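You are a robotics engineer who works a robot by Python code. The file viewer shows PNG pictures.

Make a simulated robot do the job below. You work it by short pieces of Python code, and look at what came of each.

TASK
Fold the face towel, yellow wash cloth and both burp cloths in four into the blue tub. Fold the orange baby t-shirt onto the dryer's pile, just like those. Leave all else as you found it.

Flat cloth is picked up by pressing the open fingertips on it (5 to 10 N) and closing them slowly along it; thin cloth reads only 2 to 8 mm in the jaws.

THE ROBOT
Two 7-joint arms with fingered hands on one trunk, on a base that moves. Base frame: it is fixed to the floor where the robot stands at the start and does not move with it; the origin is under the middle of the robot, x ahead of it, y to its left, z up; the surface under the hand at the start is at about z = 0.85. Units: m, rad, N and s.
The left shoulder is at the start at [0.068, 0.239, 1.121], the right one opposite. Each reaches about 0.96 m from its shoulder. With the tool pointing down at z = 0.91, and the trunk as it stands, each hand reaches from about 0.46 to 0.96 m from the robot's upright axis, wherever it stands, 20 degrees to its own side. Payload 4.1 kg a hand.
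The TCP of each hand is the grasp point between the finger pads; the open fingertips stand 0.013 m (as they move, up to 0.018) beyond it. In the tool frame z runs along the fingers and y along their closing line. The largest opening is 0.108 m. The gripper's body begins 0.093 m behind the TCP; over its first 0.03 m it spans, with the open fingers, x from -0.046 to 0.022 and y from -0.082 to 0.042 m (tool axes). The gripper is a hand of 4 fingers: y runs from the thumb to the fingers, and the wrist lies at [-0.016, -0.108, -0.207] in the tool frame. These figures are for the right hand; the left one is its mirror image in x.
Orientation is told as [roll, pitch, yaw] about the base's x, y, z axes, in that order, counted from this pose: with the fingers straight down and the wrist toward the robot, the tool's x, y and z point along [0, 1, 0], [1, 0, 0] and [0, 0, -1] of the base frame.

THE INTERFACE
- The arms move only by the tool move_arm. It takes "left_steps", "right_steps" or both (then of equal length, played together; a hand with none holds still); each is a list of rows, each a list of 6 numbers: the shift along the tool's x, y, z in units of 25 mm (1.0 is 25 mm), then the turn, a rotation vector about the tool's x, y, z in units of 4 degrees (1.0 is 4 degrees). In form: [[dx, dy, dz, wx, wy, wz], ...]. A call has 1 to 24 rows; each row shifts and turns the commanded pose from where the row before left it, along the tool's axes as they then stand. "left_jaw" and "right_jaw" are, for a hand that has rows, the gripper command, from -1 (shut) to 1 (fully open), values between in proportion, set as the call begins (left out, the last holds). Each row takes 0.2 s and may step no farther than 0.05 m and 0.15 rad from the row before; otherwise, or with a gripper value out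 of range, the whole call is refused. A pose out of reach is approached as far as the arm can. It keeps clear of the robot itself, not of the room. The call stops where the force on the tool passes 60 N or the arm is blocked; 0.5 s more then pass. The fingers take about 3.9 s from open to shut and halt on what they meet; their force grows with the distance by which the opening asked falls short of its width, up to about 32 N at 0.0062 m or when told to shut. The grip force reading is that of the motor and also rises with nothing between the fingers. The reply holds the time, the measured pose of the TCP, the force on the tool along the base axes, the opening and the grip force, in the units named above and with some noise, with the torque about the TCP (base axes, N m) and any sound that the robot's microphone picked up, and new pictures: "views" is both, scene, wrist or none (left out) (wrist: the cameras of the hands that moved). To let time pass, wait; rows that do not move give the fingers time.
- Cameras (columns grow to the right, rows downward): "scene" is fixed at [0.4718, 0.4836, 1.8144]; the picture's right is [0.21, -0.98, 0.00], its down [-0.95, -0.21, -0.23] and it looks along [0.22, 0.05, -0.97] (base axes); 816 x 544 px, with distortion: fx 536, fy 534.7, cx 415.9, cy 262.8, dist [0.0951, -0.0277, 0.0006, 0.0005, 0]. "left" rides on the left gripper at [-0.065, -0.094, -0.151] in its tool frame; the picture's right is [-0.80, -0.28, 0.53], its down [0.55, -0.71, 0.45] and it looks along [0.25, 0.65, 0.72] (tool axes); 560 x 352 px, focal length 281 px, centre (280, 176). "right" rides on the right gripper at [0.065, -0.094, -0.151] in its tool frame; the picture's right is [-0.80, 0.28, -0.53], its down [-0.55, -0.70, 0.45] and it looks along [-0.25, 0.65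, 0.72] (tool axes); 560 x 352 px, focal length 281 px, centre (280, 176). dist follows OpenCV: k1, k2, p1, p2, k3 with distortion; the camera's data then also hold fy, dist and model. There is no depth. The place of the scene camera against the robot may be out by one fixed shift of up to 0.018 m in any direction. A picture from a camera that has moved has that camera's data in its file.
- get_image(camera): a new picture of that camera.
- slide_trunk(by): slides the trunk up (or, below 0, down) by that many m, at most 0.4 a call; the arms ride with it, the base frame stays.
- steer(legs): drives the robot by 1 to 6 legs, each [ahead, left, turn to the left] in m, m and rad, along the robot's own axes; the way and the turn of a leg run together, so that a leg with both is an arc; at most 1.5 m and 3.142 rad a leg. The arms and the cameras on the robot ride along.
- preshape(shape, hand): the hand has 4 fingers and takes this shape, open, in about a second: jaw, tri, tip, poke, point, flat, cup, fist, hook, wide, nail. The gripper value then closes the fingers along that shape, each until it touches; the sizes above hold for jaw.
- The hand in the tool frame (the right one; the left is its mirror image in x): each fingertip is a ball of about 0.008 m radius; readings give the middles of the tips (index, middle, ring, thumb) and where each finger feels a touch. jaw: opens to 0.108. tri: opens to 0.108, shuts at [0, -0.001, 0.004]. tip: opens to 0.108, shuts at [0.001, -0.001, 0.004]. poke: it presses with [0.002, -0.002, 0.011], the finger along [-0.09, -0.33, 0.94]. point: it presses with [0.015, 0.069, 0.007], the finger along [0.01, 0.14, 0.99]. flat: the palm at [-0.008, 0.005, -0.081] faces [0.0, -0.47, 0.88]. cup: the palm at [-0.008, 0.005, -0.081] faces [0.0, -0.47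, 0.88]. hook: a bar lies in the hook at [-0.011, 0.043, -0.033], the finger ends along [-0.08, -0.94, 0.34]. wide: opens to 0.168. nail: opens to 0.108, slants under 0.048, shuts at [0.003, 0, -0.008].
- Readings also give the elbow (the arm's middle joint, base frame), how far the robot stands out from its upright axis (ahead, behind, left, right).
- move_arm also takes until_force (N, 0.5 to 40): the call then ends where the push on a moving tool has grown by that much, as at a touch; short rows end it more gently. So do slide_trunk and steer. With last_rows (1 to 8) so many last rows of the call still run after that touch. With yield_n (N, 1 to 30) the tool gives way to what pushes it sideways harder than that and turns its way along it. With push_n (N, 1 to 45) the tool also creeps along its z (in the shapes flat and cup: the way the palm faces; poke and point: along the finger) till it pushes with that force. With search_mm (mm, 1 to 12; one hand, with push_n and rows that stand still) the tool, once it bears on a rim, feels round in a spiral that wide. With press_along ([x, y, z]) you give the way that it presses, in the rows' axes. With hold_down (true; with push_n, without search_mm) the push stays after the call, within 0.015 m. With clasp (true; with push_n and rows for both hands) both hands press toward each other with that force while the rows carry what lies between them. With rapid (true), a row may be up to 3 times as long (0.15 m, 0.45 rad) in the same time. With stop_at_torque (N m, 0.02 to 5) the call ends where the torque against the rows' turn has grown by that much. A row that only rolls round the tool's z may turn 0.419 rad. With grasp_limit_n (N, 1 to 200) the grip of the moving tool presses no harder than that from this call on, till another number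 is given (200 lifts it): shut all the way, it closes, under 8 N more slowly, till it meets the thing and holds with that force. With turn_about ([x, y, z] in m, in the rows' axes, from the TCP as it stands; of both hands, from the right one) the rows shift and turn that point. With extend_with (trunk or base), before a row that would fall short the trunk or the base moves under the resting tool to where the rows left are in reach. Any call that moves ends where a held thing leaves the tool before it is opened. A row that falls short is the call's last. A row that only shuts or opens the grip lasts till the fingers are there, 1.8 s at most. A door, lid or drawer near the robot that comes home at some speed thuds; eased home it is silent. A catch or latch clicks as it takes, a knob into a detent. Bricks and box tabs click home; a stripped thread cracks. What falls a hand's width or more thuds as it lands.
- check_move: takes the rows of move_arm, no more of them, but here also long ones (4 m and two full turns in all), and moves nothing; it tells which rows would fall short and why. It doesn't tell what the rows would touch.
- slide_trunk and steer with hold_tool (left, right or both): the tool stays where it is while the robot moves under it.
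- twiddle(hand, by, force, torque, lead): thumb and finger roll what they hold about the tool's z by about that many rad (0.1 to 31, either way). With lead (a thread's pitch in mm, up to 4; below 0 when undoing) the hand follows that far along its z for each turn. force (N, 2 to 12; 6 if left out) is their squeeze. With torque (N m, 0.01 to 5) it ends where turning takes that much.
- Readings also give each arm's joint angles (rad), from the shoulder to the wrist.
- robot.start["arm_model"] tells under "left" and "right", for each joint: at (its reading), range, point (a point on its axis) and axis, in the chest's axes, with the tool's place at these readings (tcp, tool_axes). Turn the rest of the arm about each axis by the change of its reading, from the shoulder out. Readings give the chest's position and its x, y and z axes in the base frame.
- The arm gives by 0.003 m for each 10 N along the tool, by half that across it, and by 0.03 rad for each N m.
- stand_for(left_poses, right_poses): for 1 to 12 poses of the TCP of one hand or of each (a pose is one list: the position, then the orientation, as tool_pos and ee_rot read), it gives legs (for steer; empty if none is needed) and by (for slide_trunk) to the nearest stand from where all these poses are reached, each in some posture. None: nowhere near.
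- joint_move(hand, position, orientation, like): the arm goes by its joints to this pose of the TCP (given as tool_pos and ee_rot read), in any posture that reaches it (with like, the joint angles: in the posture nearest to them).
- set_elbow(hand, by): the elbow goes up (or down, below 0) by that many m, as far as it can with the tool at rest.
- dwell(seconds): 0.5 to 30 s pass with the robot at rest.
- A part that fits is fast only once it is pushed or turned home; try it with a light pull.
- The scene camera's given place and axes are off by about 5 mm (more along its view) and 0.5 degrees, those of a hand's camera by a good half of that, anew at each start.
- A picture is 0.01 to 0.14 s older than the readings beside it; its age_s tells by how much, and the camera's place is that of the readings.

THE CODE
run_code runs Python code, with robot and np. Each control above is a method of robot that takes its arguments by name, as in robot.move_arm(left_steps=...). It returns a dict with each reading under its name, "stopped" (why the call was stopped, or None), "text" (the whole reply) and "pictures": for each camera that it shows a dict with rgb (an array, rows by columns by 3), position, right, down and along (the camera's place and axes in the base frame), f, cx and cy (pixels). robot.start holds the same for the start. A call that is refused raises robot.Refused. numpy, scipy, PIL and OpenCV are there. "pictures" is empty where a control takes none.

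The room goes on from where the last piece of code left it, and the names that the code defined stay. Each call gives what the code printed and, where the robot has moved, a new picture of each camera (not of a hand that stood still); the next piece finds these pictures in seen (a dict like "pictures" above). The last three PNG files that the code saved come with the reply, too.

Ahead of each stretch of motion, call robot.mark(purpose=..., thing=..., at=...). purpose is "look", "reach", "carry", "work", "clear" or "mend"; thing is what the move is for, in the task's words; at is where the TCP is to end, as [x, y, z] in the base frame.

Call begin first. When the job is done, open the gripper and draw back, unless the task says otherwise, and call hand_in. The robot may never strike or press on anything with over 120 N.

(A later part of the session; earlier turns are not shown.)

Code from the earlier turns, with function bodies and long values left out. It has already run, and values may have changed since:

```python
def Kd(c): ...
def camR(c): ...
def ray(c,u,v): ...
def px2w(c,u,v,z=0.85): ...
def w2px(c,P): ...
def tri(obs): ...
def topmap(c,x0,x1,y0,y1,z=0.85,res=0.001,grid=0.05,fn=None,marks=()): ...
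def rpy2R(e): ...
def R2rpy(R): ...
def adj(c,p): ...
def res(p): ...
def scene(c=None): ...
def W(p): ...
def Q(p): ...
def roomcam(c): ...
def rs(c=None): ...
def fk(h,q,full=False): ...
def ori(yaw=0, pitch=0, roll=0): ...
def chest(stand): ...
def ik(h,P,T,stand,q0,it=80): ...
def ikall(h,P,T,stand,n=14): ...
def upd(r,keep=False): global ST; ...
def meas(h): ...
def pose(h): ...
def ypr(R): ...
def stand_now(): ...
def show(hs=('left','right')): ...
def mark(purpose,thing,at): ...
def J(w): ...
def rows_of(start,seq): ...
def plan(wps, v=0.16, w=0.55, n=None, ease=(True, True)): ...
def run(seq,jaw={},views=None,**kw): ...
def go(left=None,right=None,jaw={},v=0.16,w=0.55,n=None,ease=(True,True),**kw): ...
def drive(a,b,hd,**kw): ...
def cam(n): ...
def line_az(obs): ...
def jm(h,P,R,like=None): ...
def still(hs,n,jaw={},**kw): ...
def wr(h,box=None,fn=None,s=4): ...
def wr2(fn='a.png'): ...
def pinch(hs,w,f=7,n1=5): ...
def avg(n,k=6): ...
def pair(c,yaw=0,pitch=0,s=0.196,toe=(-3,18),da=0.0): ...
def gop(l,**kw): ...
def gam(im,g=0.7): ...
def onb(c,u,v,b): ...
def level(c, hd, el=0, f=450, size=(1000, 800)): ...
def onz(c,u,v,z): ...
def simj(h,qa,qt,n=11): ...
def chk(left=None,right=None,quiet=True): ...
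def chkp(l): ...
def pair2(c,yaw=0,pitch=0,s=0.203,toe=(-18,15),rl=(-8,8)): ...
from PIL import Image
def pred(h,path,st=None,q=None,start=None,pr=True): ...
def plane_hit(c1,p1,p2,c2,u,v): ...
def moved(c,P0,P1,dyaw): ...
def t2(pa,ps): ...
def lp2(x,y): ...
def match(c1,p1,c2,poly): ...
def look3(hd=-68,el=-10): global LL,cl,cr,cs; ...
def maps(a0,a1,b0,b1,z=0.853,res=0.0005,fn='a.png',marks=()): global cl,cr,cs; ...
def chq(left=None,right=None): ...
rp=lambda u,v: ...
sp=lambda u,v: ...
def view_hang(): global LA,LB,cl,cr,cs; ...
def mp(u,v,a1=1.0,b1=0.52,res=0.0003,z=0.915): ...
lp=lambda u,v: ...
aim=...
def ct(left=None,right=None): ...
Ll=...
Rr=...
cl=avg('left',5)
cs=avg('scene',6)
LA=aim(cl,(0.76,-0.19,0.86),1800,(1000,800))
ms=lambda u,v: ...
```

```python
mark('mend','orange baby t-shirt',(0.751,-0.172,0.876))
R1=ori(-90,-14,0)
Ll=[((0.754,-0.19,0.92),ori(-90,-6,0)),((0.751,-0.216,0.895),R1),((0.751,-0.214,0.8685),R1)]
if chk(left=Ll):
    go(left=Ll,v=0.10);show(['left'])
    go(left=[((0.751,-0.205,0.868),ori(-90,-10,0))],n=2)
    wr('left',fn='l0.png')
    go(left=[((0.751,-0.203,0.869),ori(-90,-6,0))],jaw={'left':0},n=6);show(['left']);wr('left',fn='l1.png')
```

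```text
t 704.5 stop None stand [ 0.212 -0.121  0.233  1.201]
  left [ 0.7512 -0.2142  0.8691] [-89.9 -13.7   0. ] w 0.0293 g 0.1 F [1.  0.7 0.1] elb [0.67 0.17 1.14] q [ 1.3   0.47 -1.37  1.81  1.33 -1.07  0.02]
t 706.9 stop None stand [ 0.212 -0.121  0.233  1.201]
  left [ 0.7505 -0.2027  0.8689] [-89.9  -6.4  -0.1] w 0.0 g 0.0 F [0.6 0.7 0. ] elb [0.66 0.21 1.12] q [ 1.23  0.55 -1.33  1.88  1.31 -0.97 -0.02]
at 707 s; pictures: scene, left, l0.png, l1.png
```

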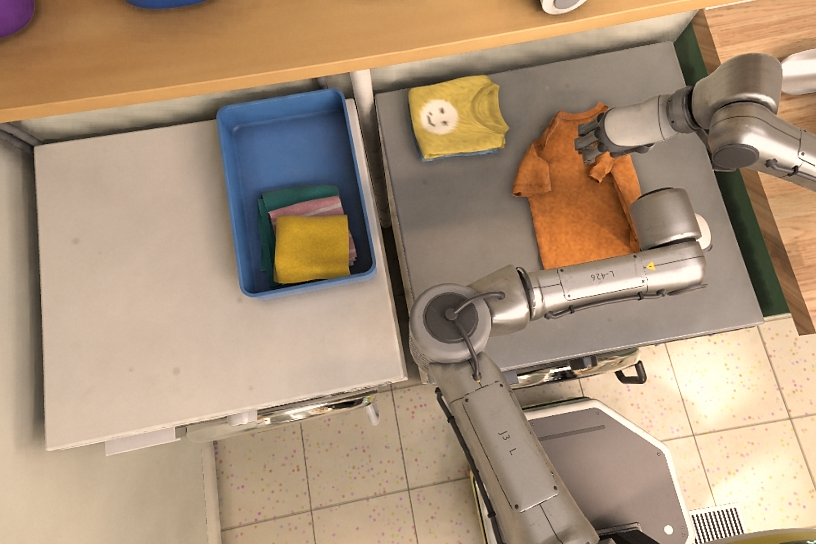

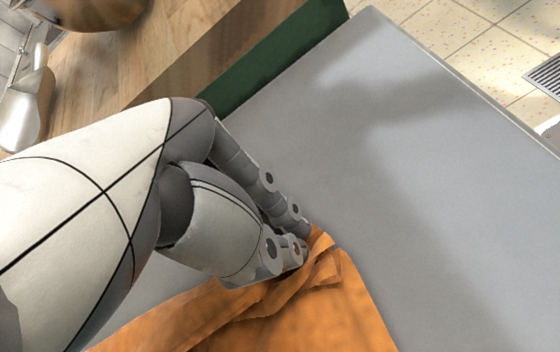

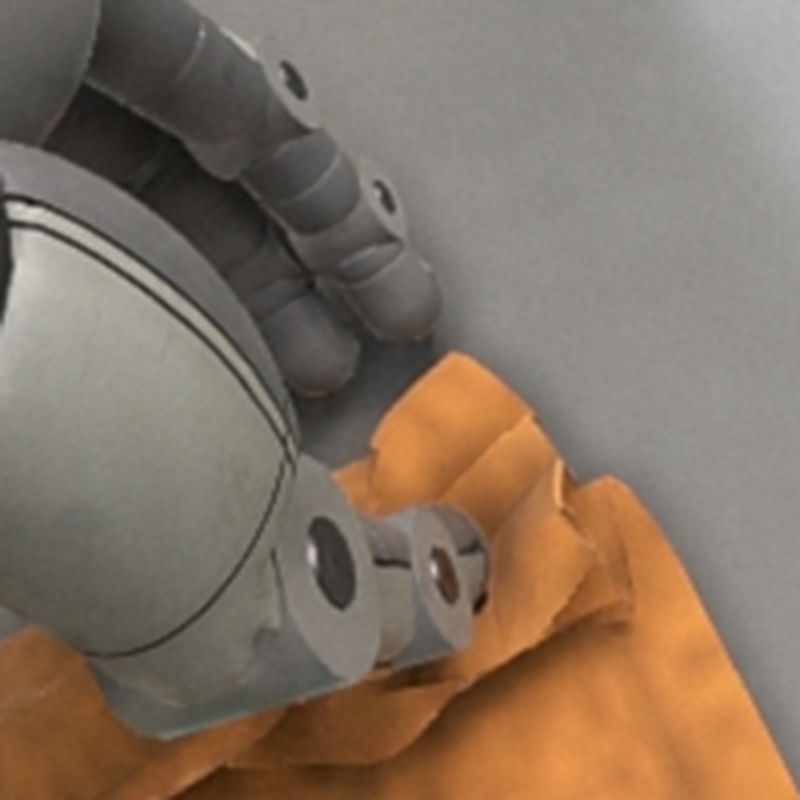

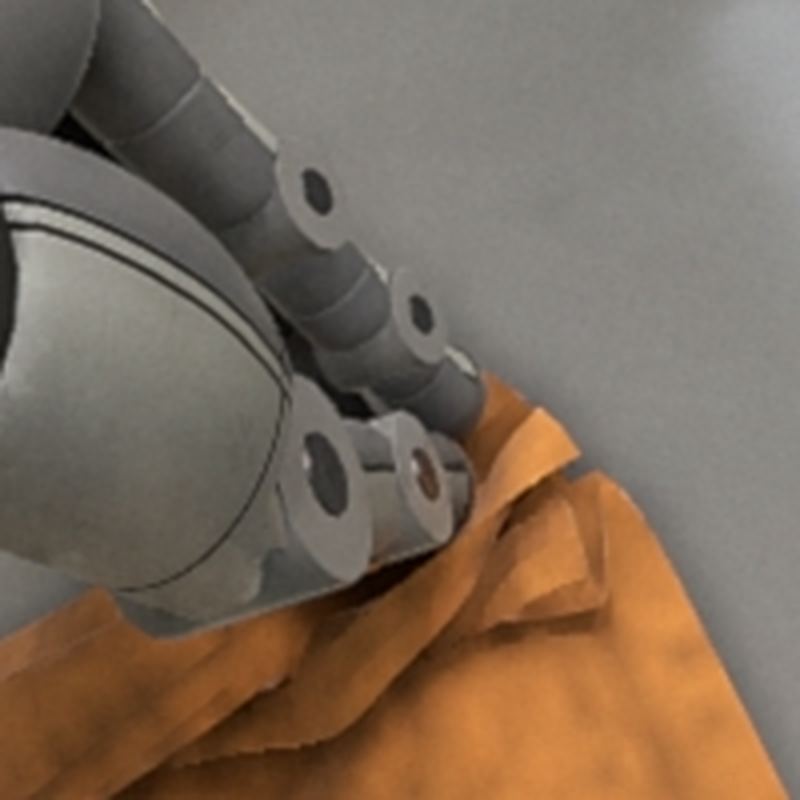

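```python
go(left=[((0.751,-0.204,0.888),ori(-90,-6,0)),((0.752,-0.238,0.89),ori(-90,0,0))],v=0.06);show(['left'])
cl=avg('left',4);cr=avg('right',3)
LA=aim(cl,(0.76,-0.195,0.86),1500,(1000,800));Image.fromarray(LA['rgb']).save('l.png')
topmap(cl,0.70,0.90,-0.27,-0.11,z=0.858,res=0.00025,fn='s.png');
```

```text
t 708.6 stop None stand [ 0.212 -0.121  0.233  1.201]
  left [ 0.7516 -0.238   0.8905] [-90.4   0.4   0.3] w 0.0 g 3.6 F [ 0.6  1.2 -0.1] elb [0.66 0.2  1.12] q [ 1.23  0.52 -1.29  1.86  1.31 -0.89 -0.03]
at 709 s; pictures: scene, left, l.png, s.png
```

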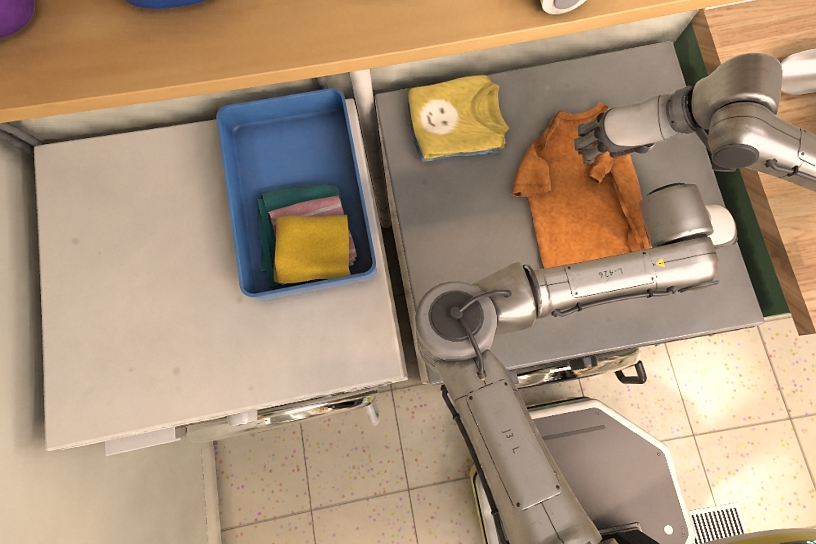

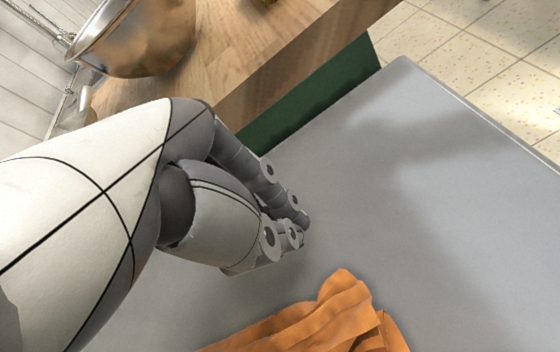

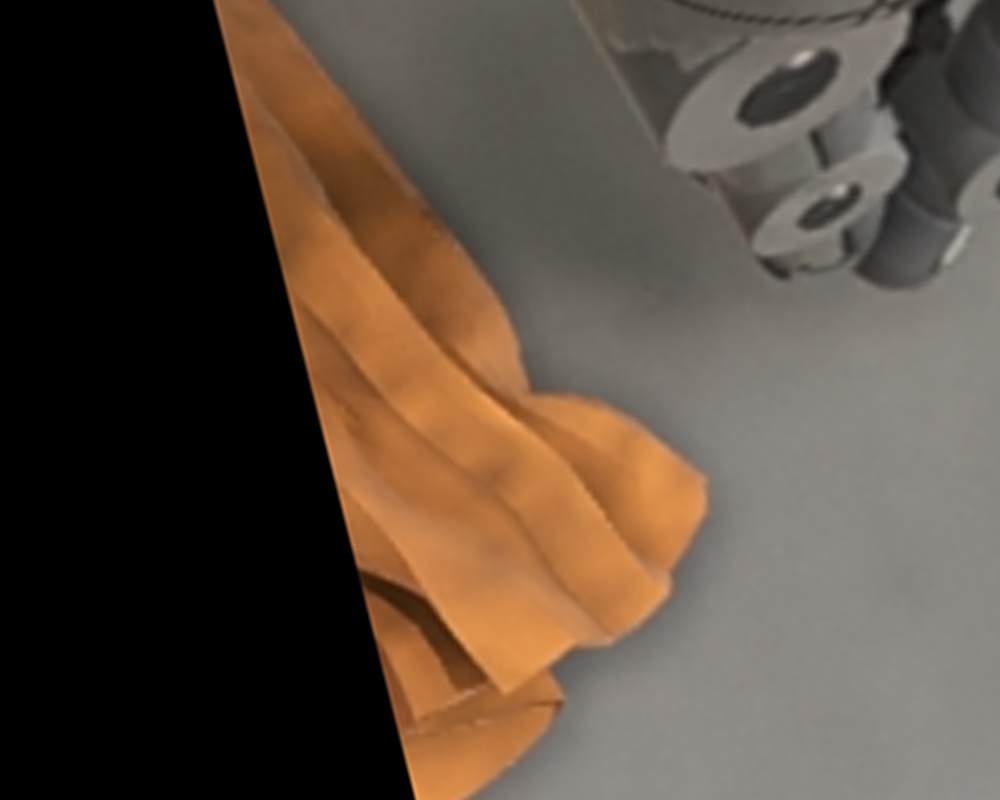

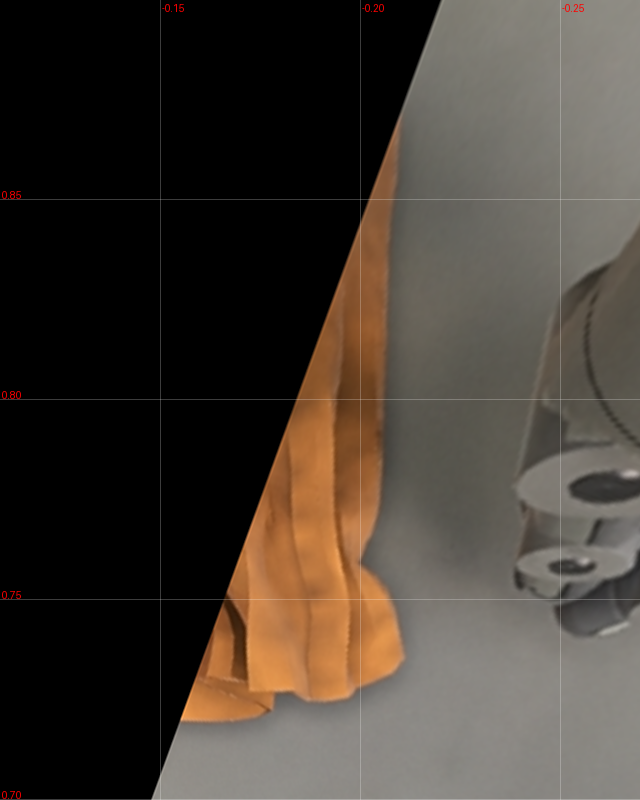

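```python
RL=ori(-88,0,0);RR=ori(90,0,0)
Ll=[((0.755,-0.13,0.95),ori(-88,4,0)),((0.80,0.055,0.96),ori(-86,4,0)),((0.905,0.035,0.94),RL),((0.929,0.011,0.895),RL)]
Rr=[((0.93,-0.16,0.95),ori(83,0,-6)),((0.88,-0.175,0.95),ori(86,2,-3)),((0.775,-0.10,0.93),RR),((0.755,-0.016,0.886),RR)]
if chk(left=Ll,right=Rr):
    mark('reach','orange baby t-shirt',(0.93,0.009,0.866))
    go(left=Ll,right=Rr,v=0.16,jaw={'left':0.029,'right':0.024});show()
    maps(0.70,1.0,-0.14,0.06,z=0.856,res=0.00035,marks=[meas('left')[0],meas('right')[0]]);wr2('b.png')
```

```text
t 713.4 stop None stand [ 0.212 -0.121  0.233  1.202]
  left [0.9284 0.0111 0.8947] [-87.9  -0.    0.1] w 0.0281 g 0.1 F [1.  1.6 1. ] elb [0.63 0.28 1.14] q [ 1.18  0.75 -1.07  1.33  1.84 -1.12 -0.88]
  right [ 0.7548 -0.0149  0.8856] [89.9  0.1  0. ] w 0.0218 g 0.1 F [-0.9  0.2  0.1] elb [ 0.64 -0.44  1.05] q [ 1.04  0.44 -1.07  1.85  1.22 -1.12 -0.12]
at 713 s; pictures: scene, right, left, a.png, b.png
```

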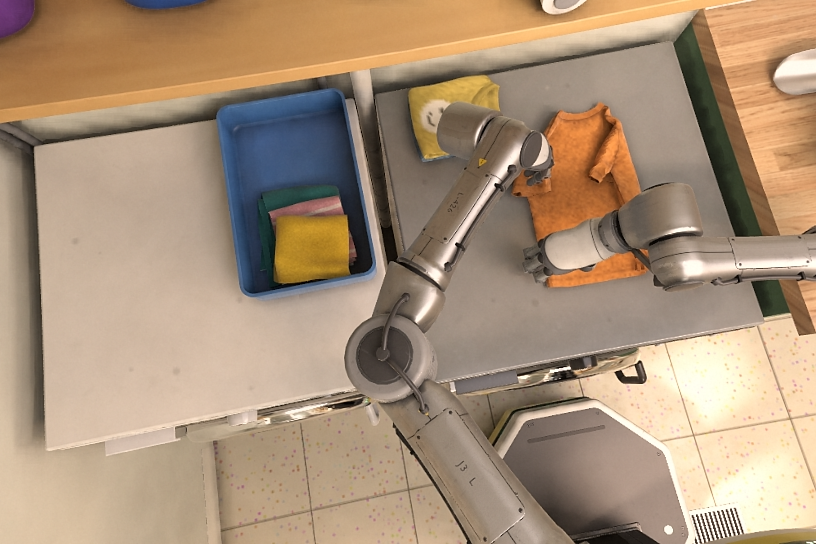

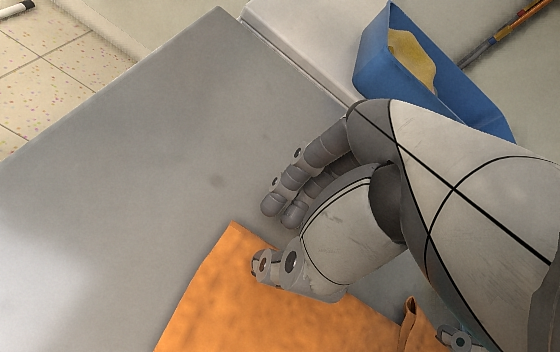

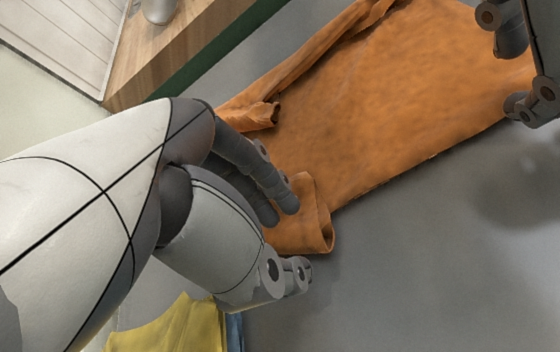

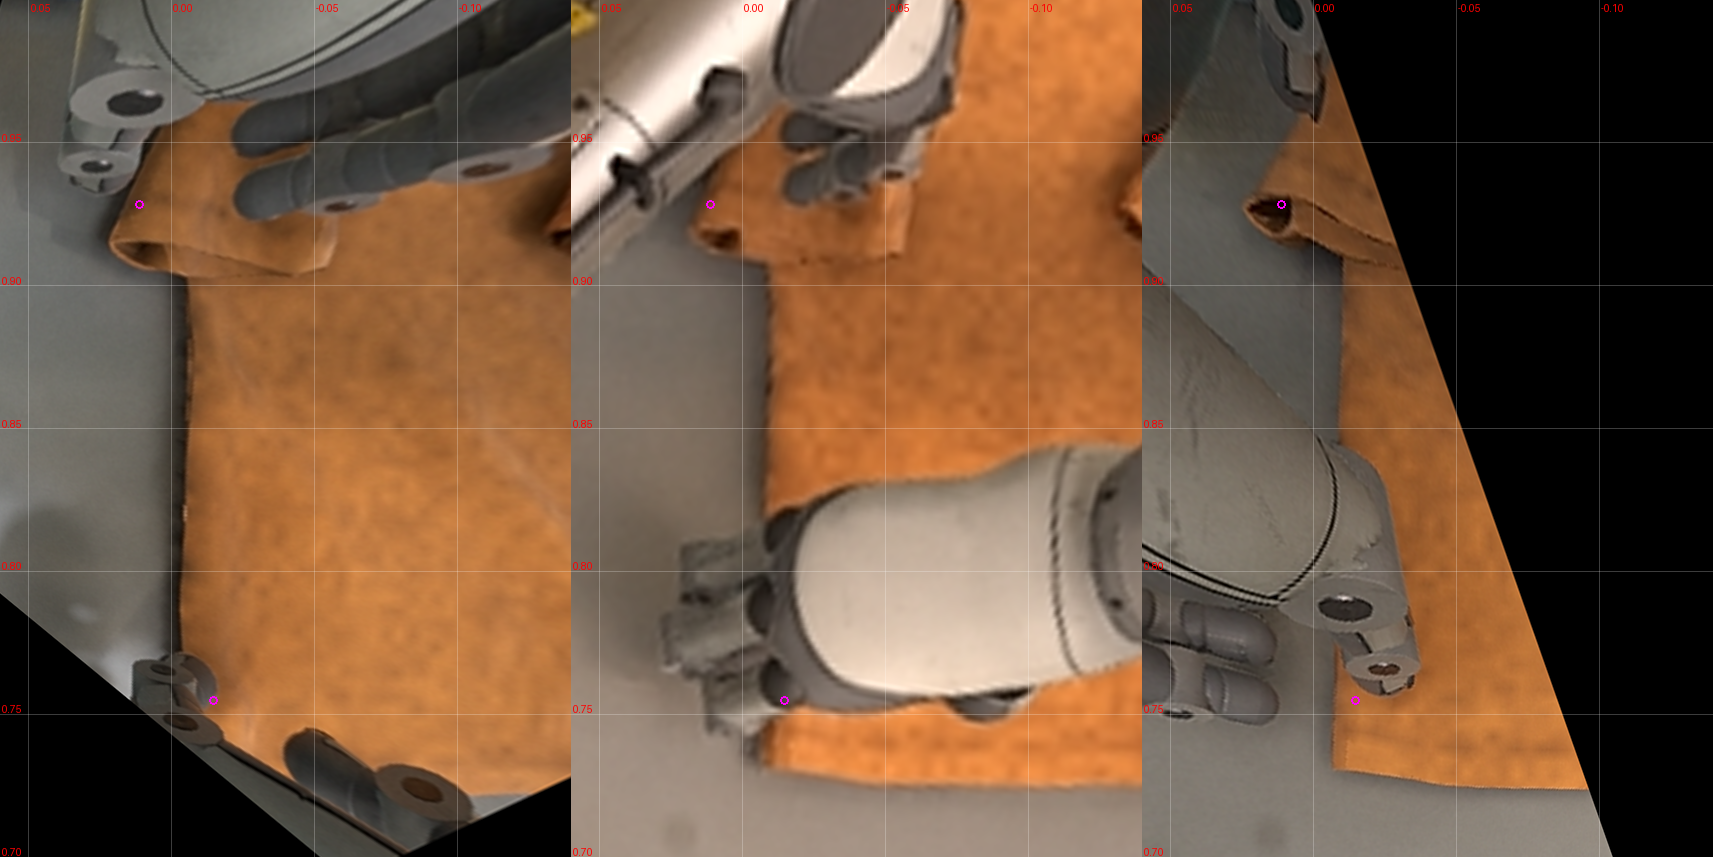

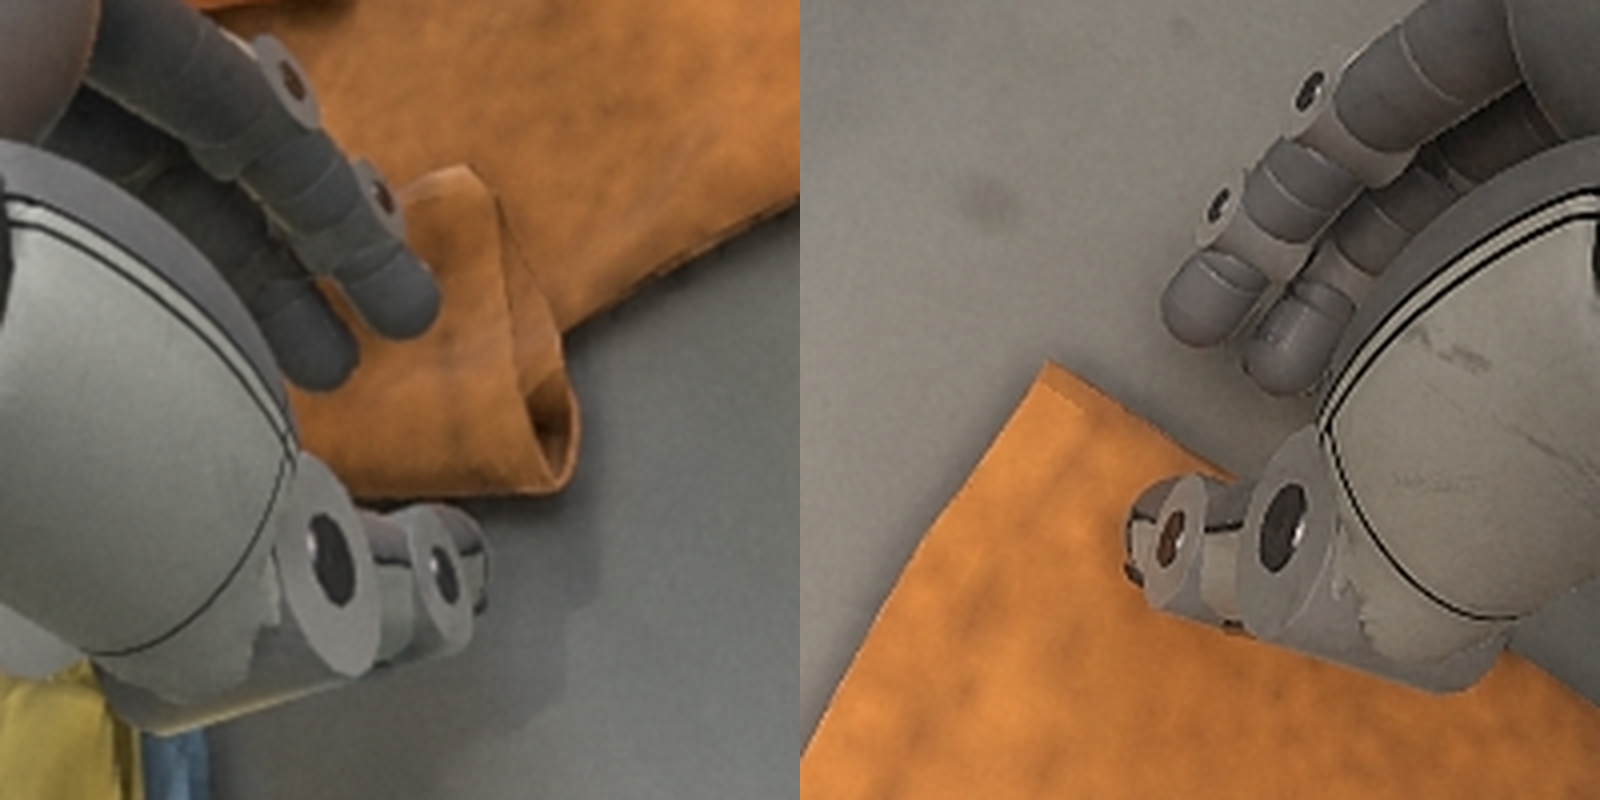

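```python
R2=ori(90,-20,0)
go(left=[((0.931,0.009,0.867),RL)],right=[((0.757,-0.009,0.8705),R2)],v=0.06)
mark('work','orange baby t-shirt',(0.931,-0.155,0.89))
still(['left'],3,push_n=4);n=7
r=upd(robot.move_arm(left_steps=[[0,0.008/0.025/n,0,0,0,0]]*n,left_jaw=-1,push_n=4));show(['left'])
Ll=[((0.932,-0.012,0.90),ori(-88,-5,3)),((0.93,-0.055,0.928),ori(-87,-12,5))]
go(left=Ll,v=0.06);show()
wr2('b.png');maps(0.70,1.10,-0.26,0.06,z=0.856,res=0.00055)
```

```text
t 717.8 stop None stand [ 0.212 -0.121  0.233  1.202]
  left [0.9315 0.0011 0.8651] [-87.9   0.1  -0. ] w 0.0 g 32.0 F [1.2 1.9 3.5] elb [0.64 0.27 1.13] q [ 1.16  0.7  -1.1   1.27  1.84 -1.09 -0.92]
t 720.1 stop None stand [ 0.212 -0.121  0.233  1.202]
  left [ 0.9302 -0.056   0.9268] [-87.2 -11.9   4.8] w 0.0 g 32.3 F [-0.8  2.  -0.8] elb [0.66 0.23 1.18] q [ 1.34  0.66 -1.23  1.42  1.64 -1.12 -0.59]
  right [ 0.7571 -0.0089  0.8708] [ 89.9 -20.    0. ] w 0.0218 g 0.0 F [-0.6  0.2  0.8] elb [ 0.66 -0.37  1.09] q [ 1.21  0.3  -1.2   1.68  1.24 -1.35 -0.03]
at 720 s; pictures: scene, right, left, b.png, a.png
```

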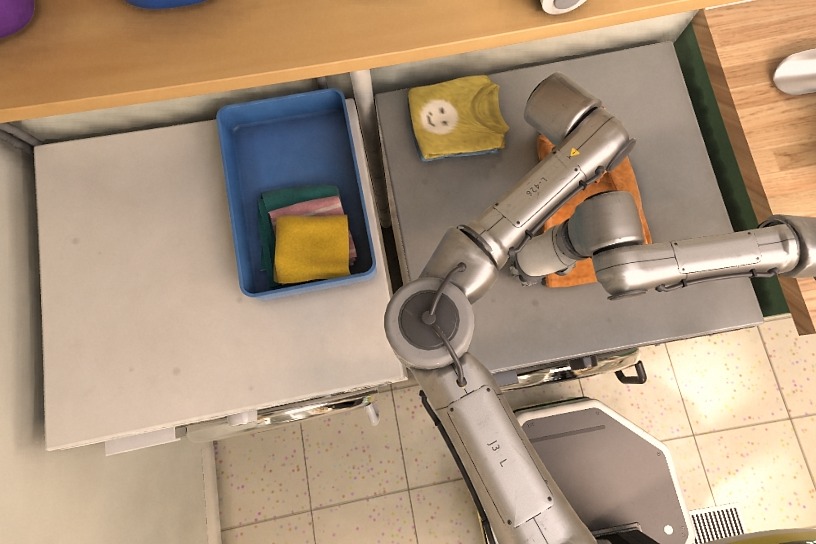

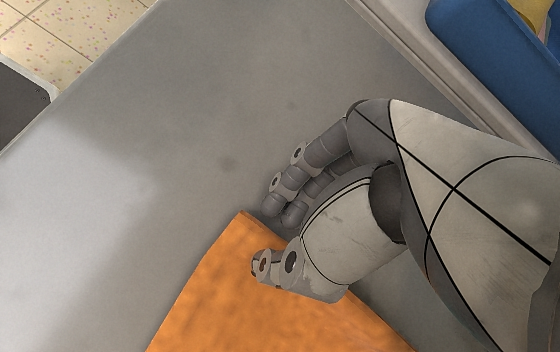

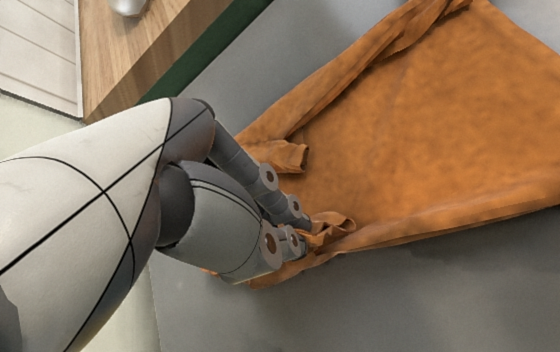

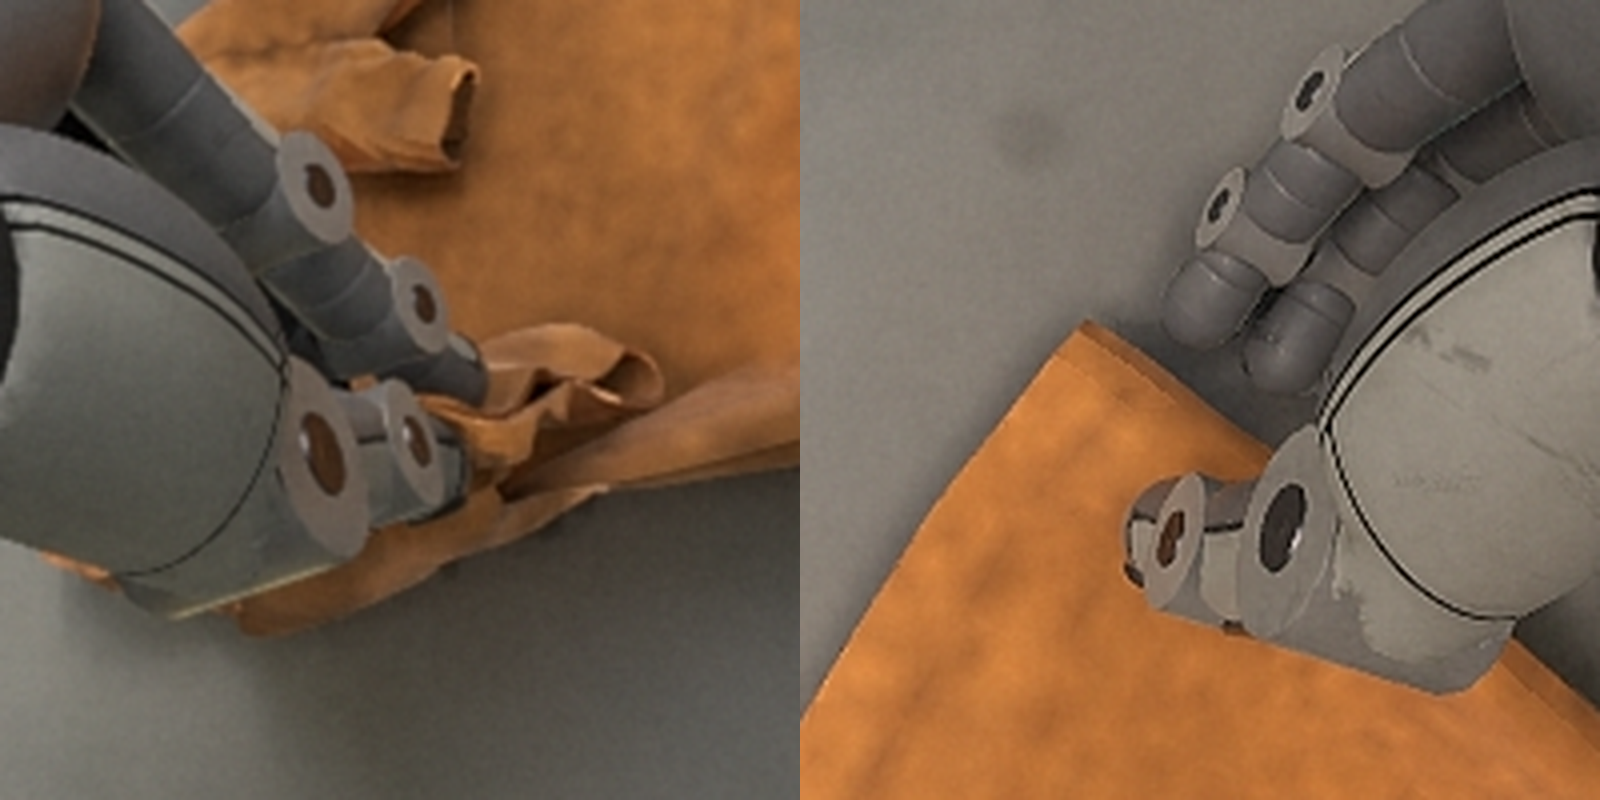

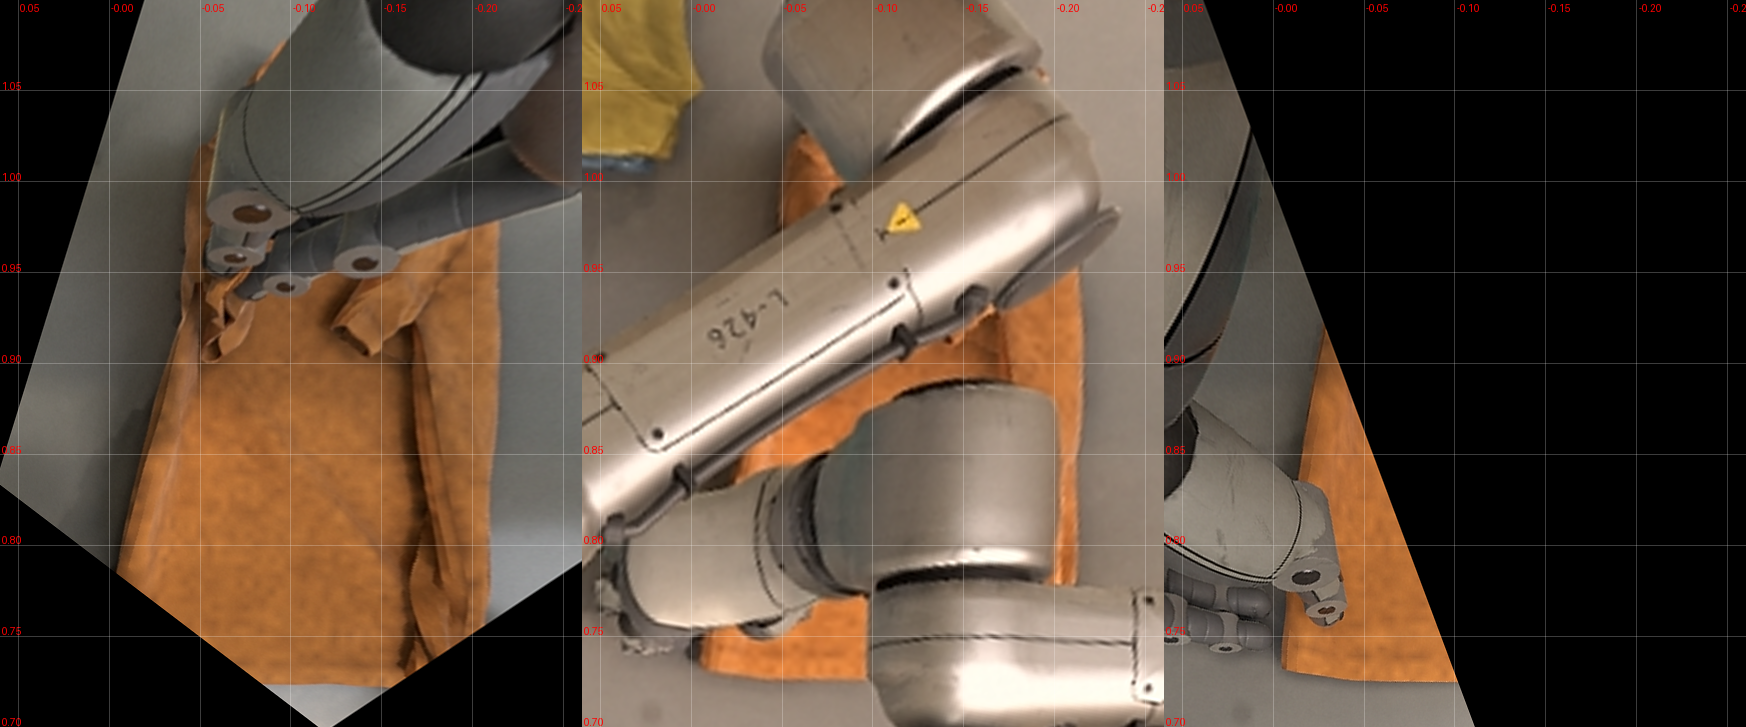

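```python
Ll=[((0.928,-0.076,0.956),ori(-87,-4,5))];Rr=[((0.775,-0.009,0.8675),ori(88,-12,0))]
if chk(left=Ll,right=Rr):
    go(left=Ll,right=Rr,v=0.06);show()
    cl=avg('left',3);cr=avg('right',3)
    LA=aim(cl,(0.82,-0.03,0.87),900,(1000,800));LB=aim(cr,(0.77,-0.015,0.86),1300,(1000,800))
    Image.fromarray(LA['rgb']).save('l.png');Image.fromarray(LB['rgb']).save('r.png')
```

```text
t 721.6 stop None stand [ 0.212 -0.121  0.233  1.202]
  left [ 0.9279 -0.0759  0.9552] [-86.9  -4.    5.1] w 0.0 g 32.0 F [ 1.1  2.1 -1. ] elb [0.66 0.25 1.18] q [ 1.32  0.69 -1.15  1.46  1.69 -1.07 -0.6 ]
  right [ 0.7756 -0.0094  0.868 ] [ 88.  -12.    0.1] w 0.0218 g 0.0 F [-1.7 -0.   0.5] elb [ 0.66 -0.39  1.07] q [ 1.15  0.35 -1.15  1.68  1.22 -1.25 -0.07]
at 722 s; pictures: scene, right, left, l.png, r.png
```

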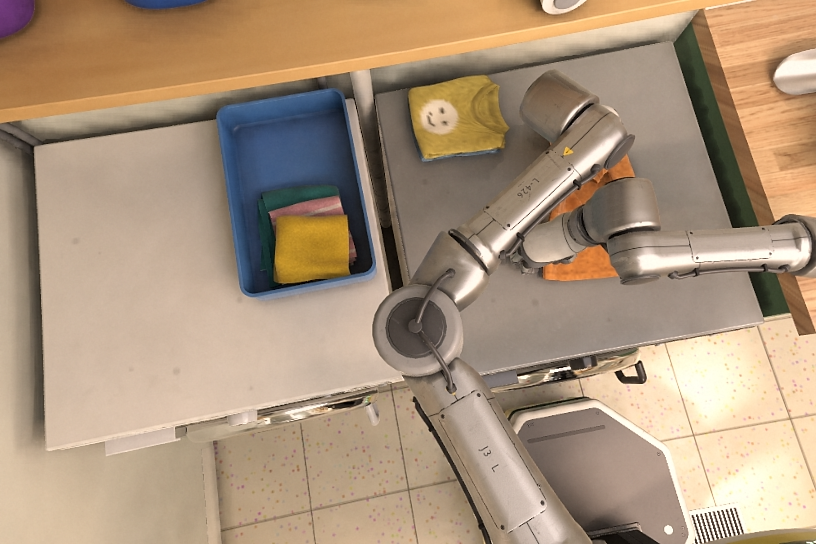

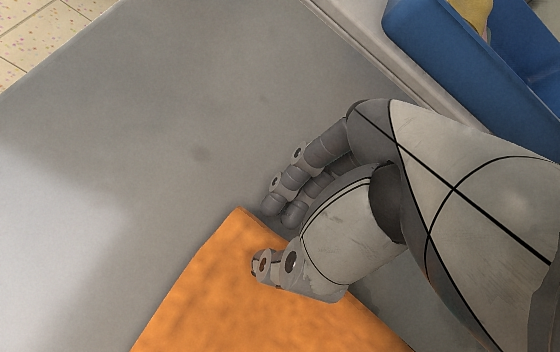

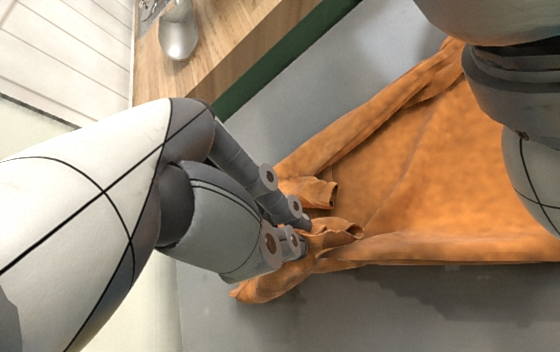

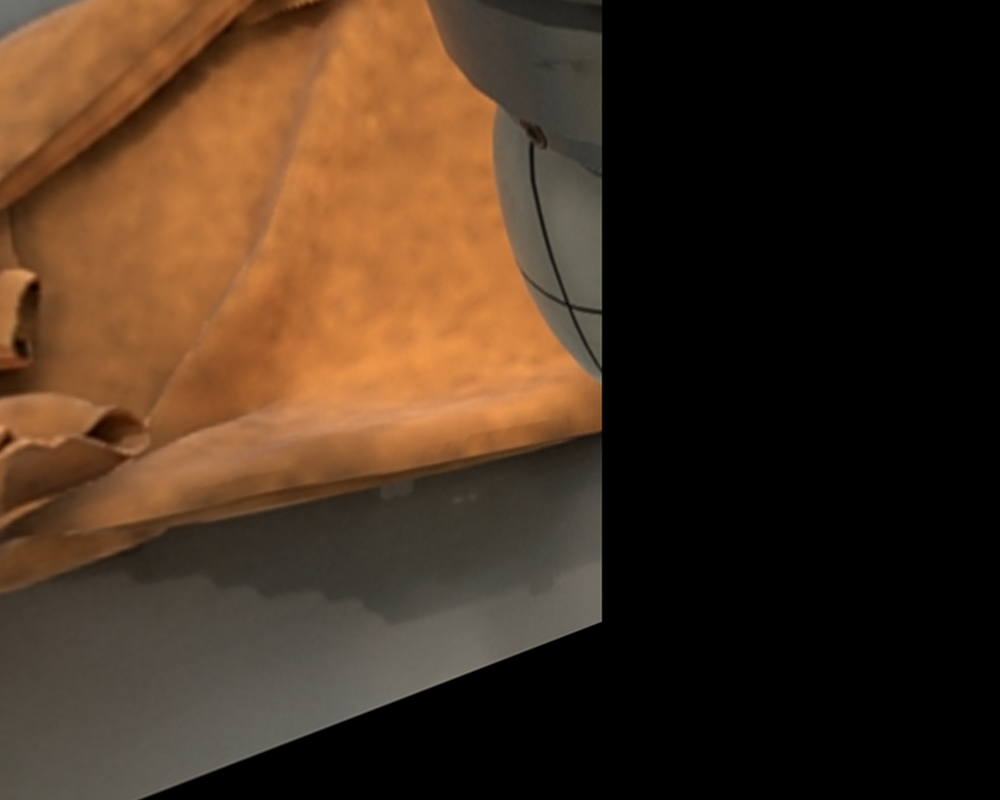

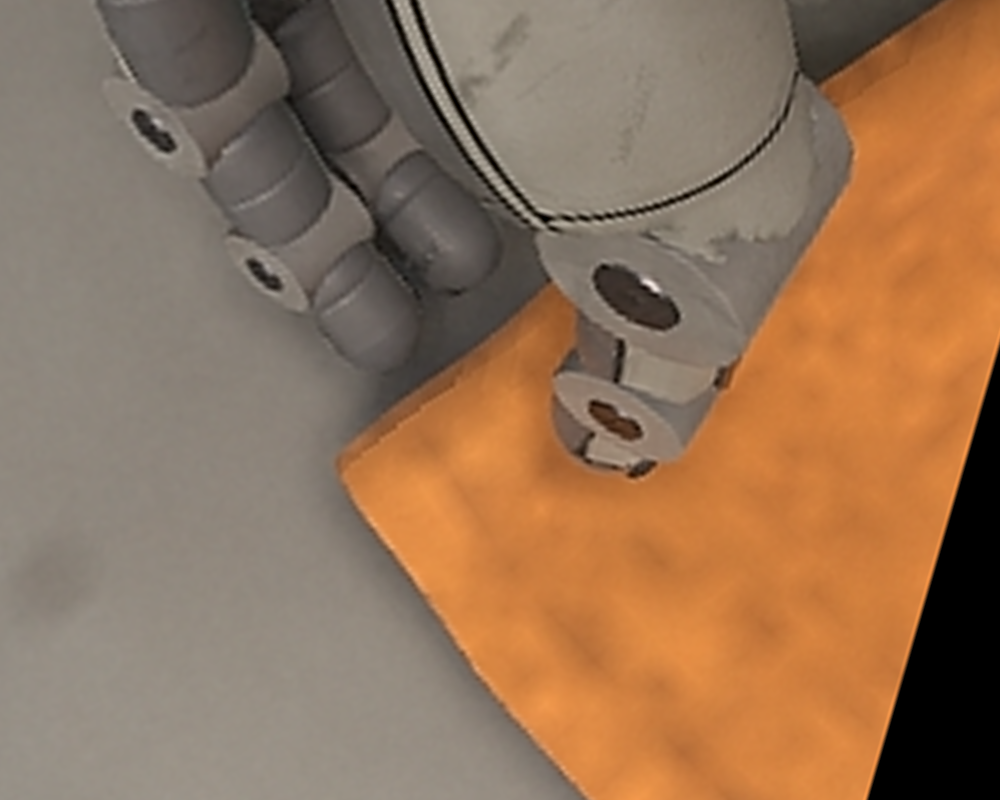

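```python
import inspect
show(['left','right'])
print(stand_now())
```

```text
t 721.6 stop None stand [ 0.212 -0.121  0.233  1.202]
  left [ 0.9279 -0.0759  0.9552] [-86.9  -4.    5.1] w 0.0 g 32.0 F [ 1.1  2.1 -1. ] elb [0.66 0.25 1.18] q [ 1.32  0.69 -1.15  1.46  1.69 -1.07 -0.6 ]
  right [ 0.7756 -0.0094  0.868 ] [ 88.  -12.    0.1] w 0.0218 g 0.0 F [-1.7 -0.   0.5] elb [ 0.66 -0.39  1.07] q [ 1.15  0.35 -1.15  1.68  1.22 -1.25 -0.07]
(np.float64(0.21218292437929637), np.float64(-0.12075999586721514), np.float64(0.23290336425909483), 1.2019)
at 722 s; pictures: none, as the robot has not moved
```

```python
maps(0.68,1.2,-0.3,0.22,res=0.001,fn='a.png')
wr2('b.png')
Image.fromarray(cam('scene')['rgb']).resize((1632,1088)).save('c.png')
```

```text
at 722 s; pictures: a.png, b.png, c.png
```

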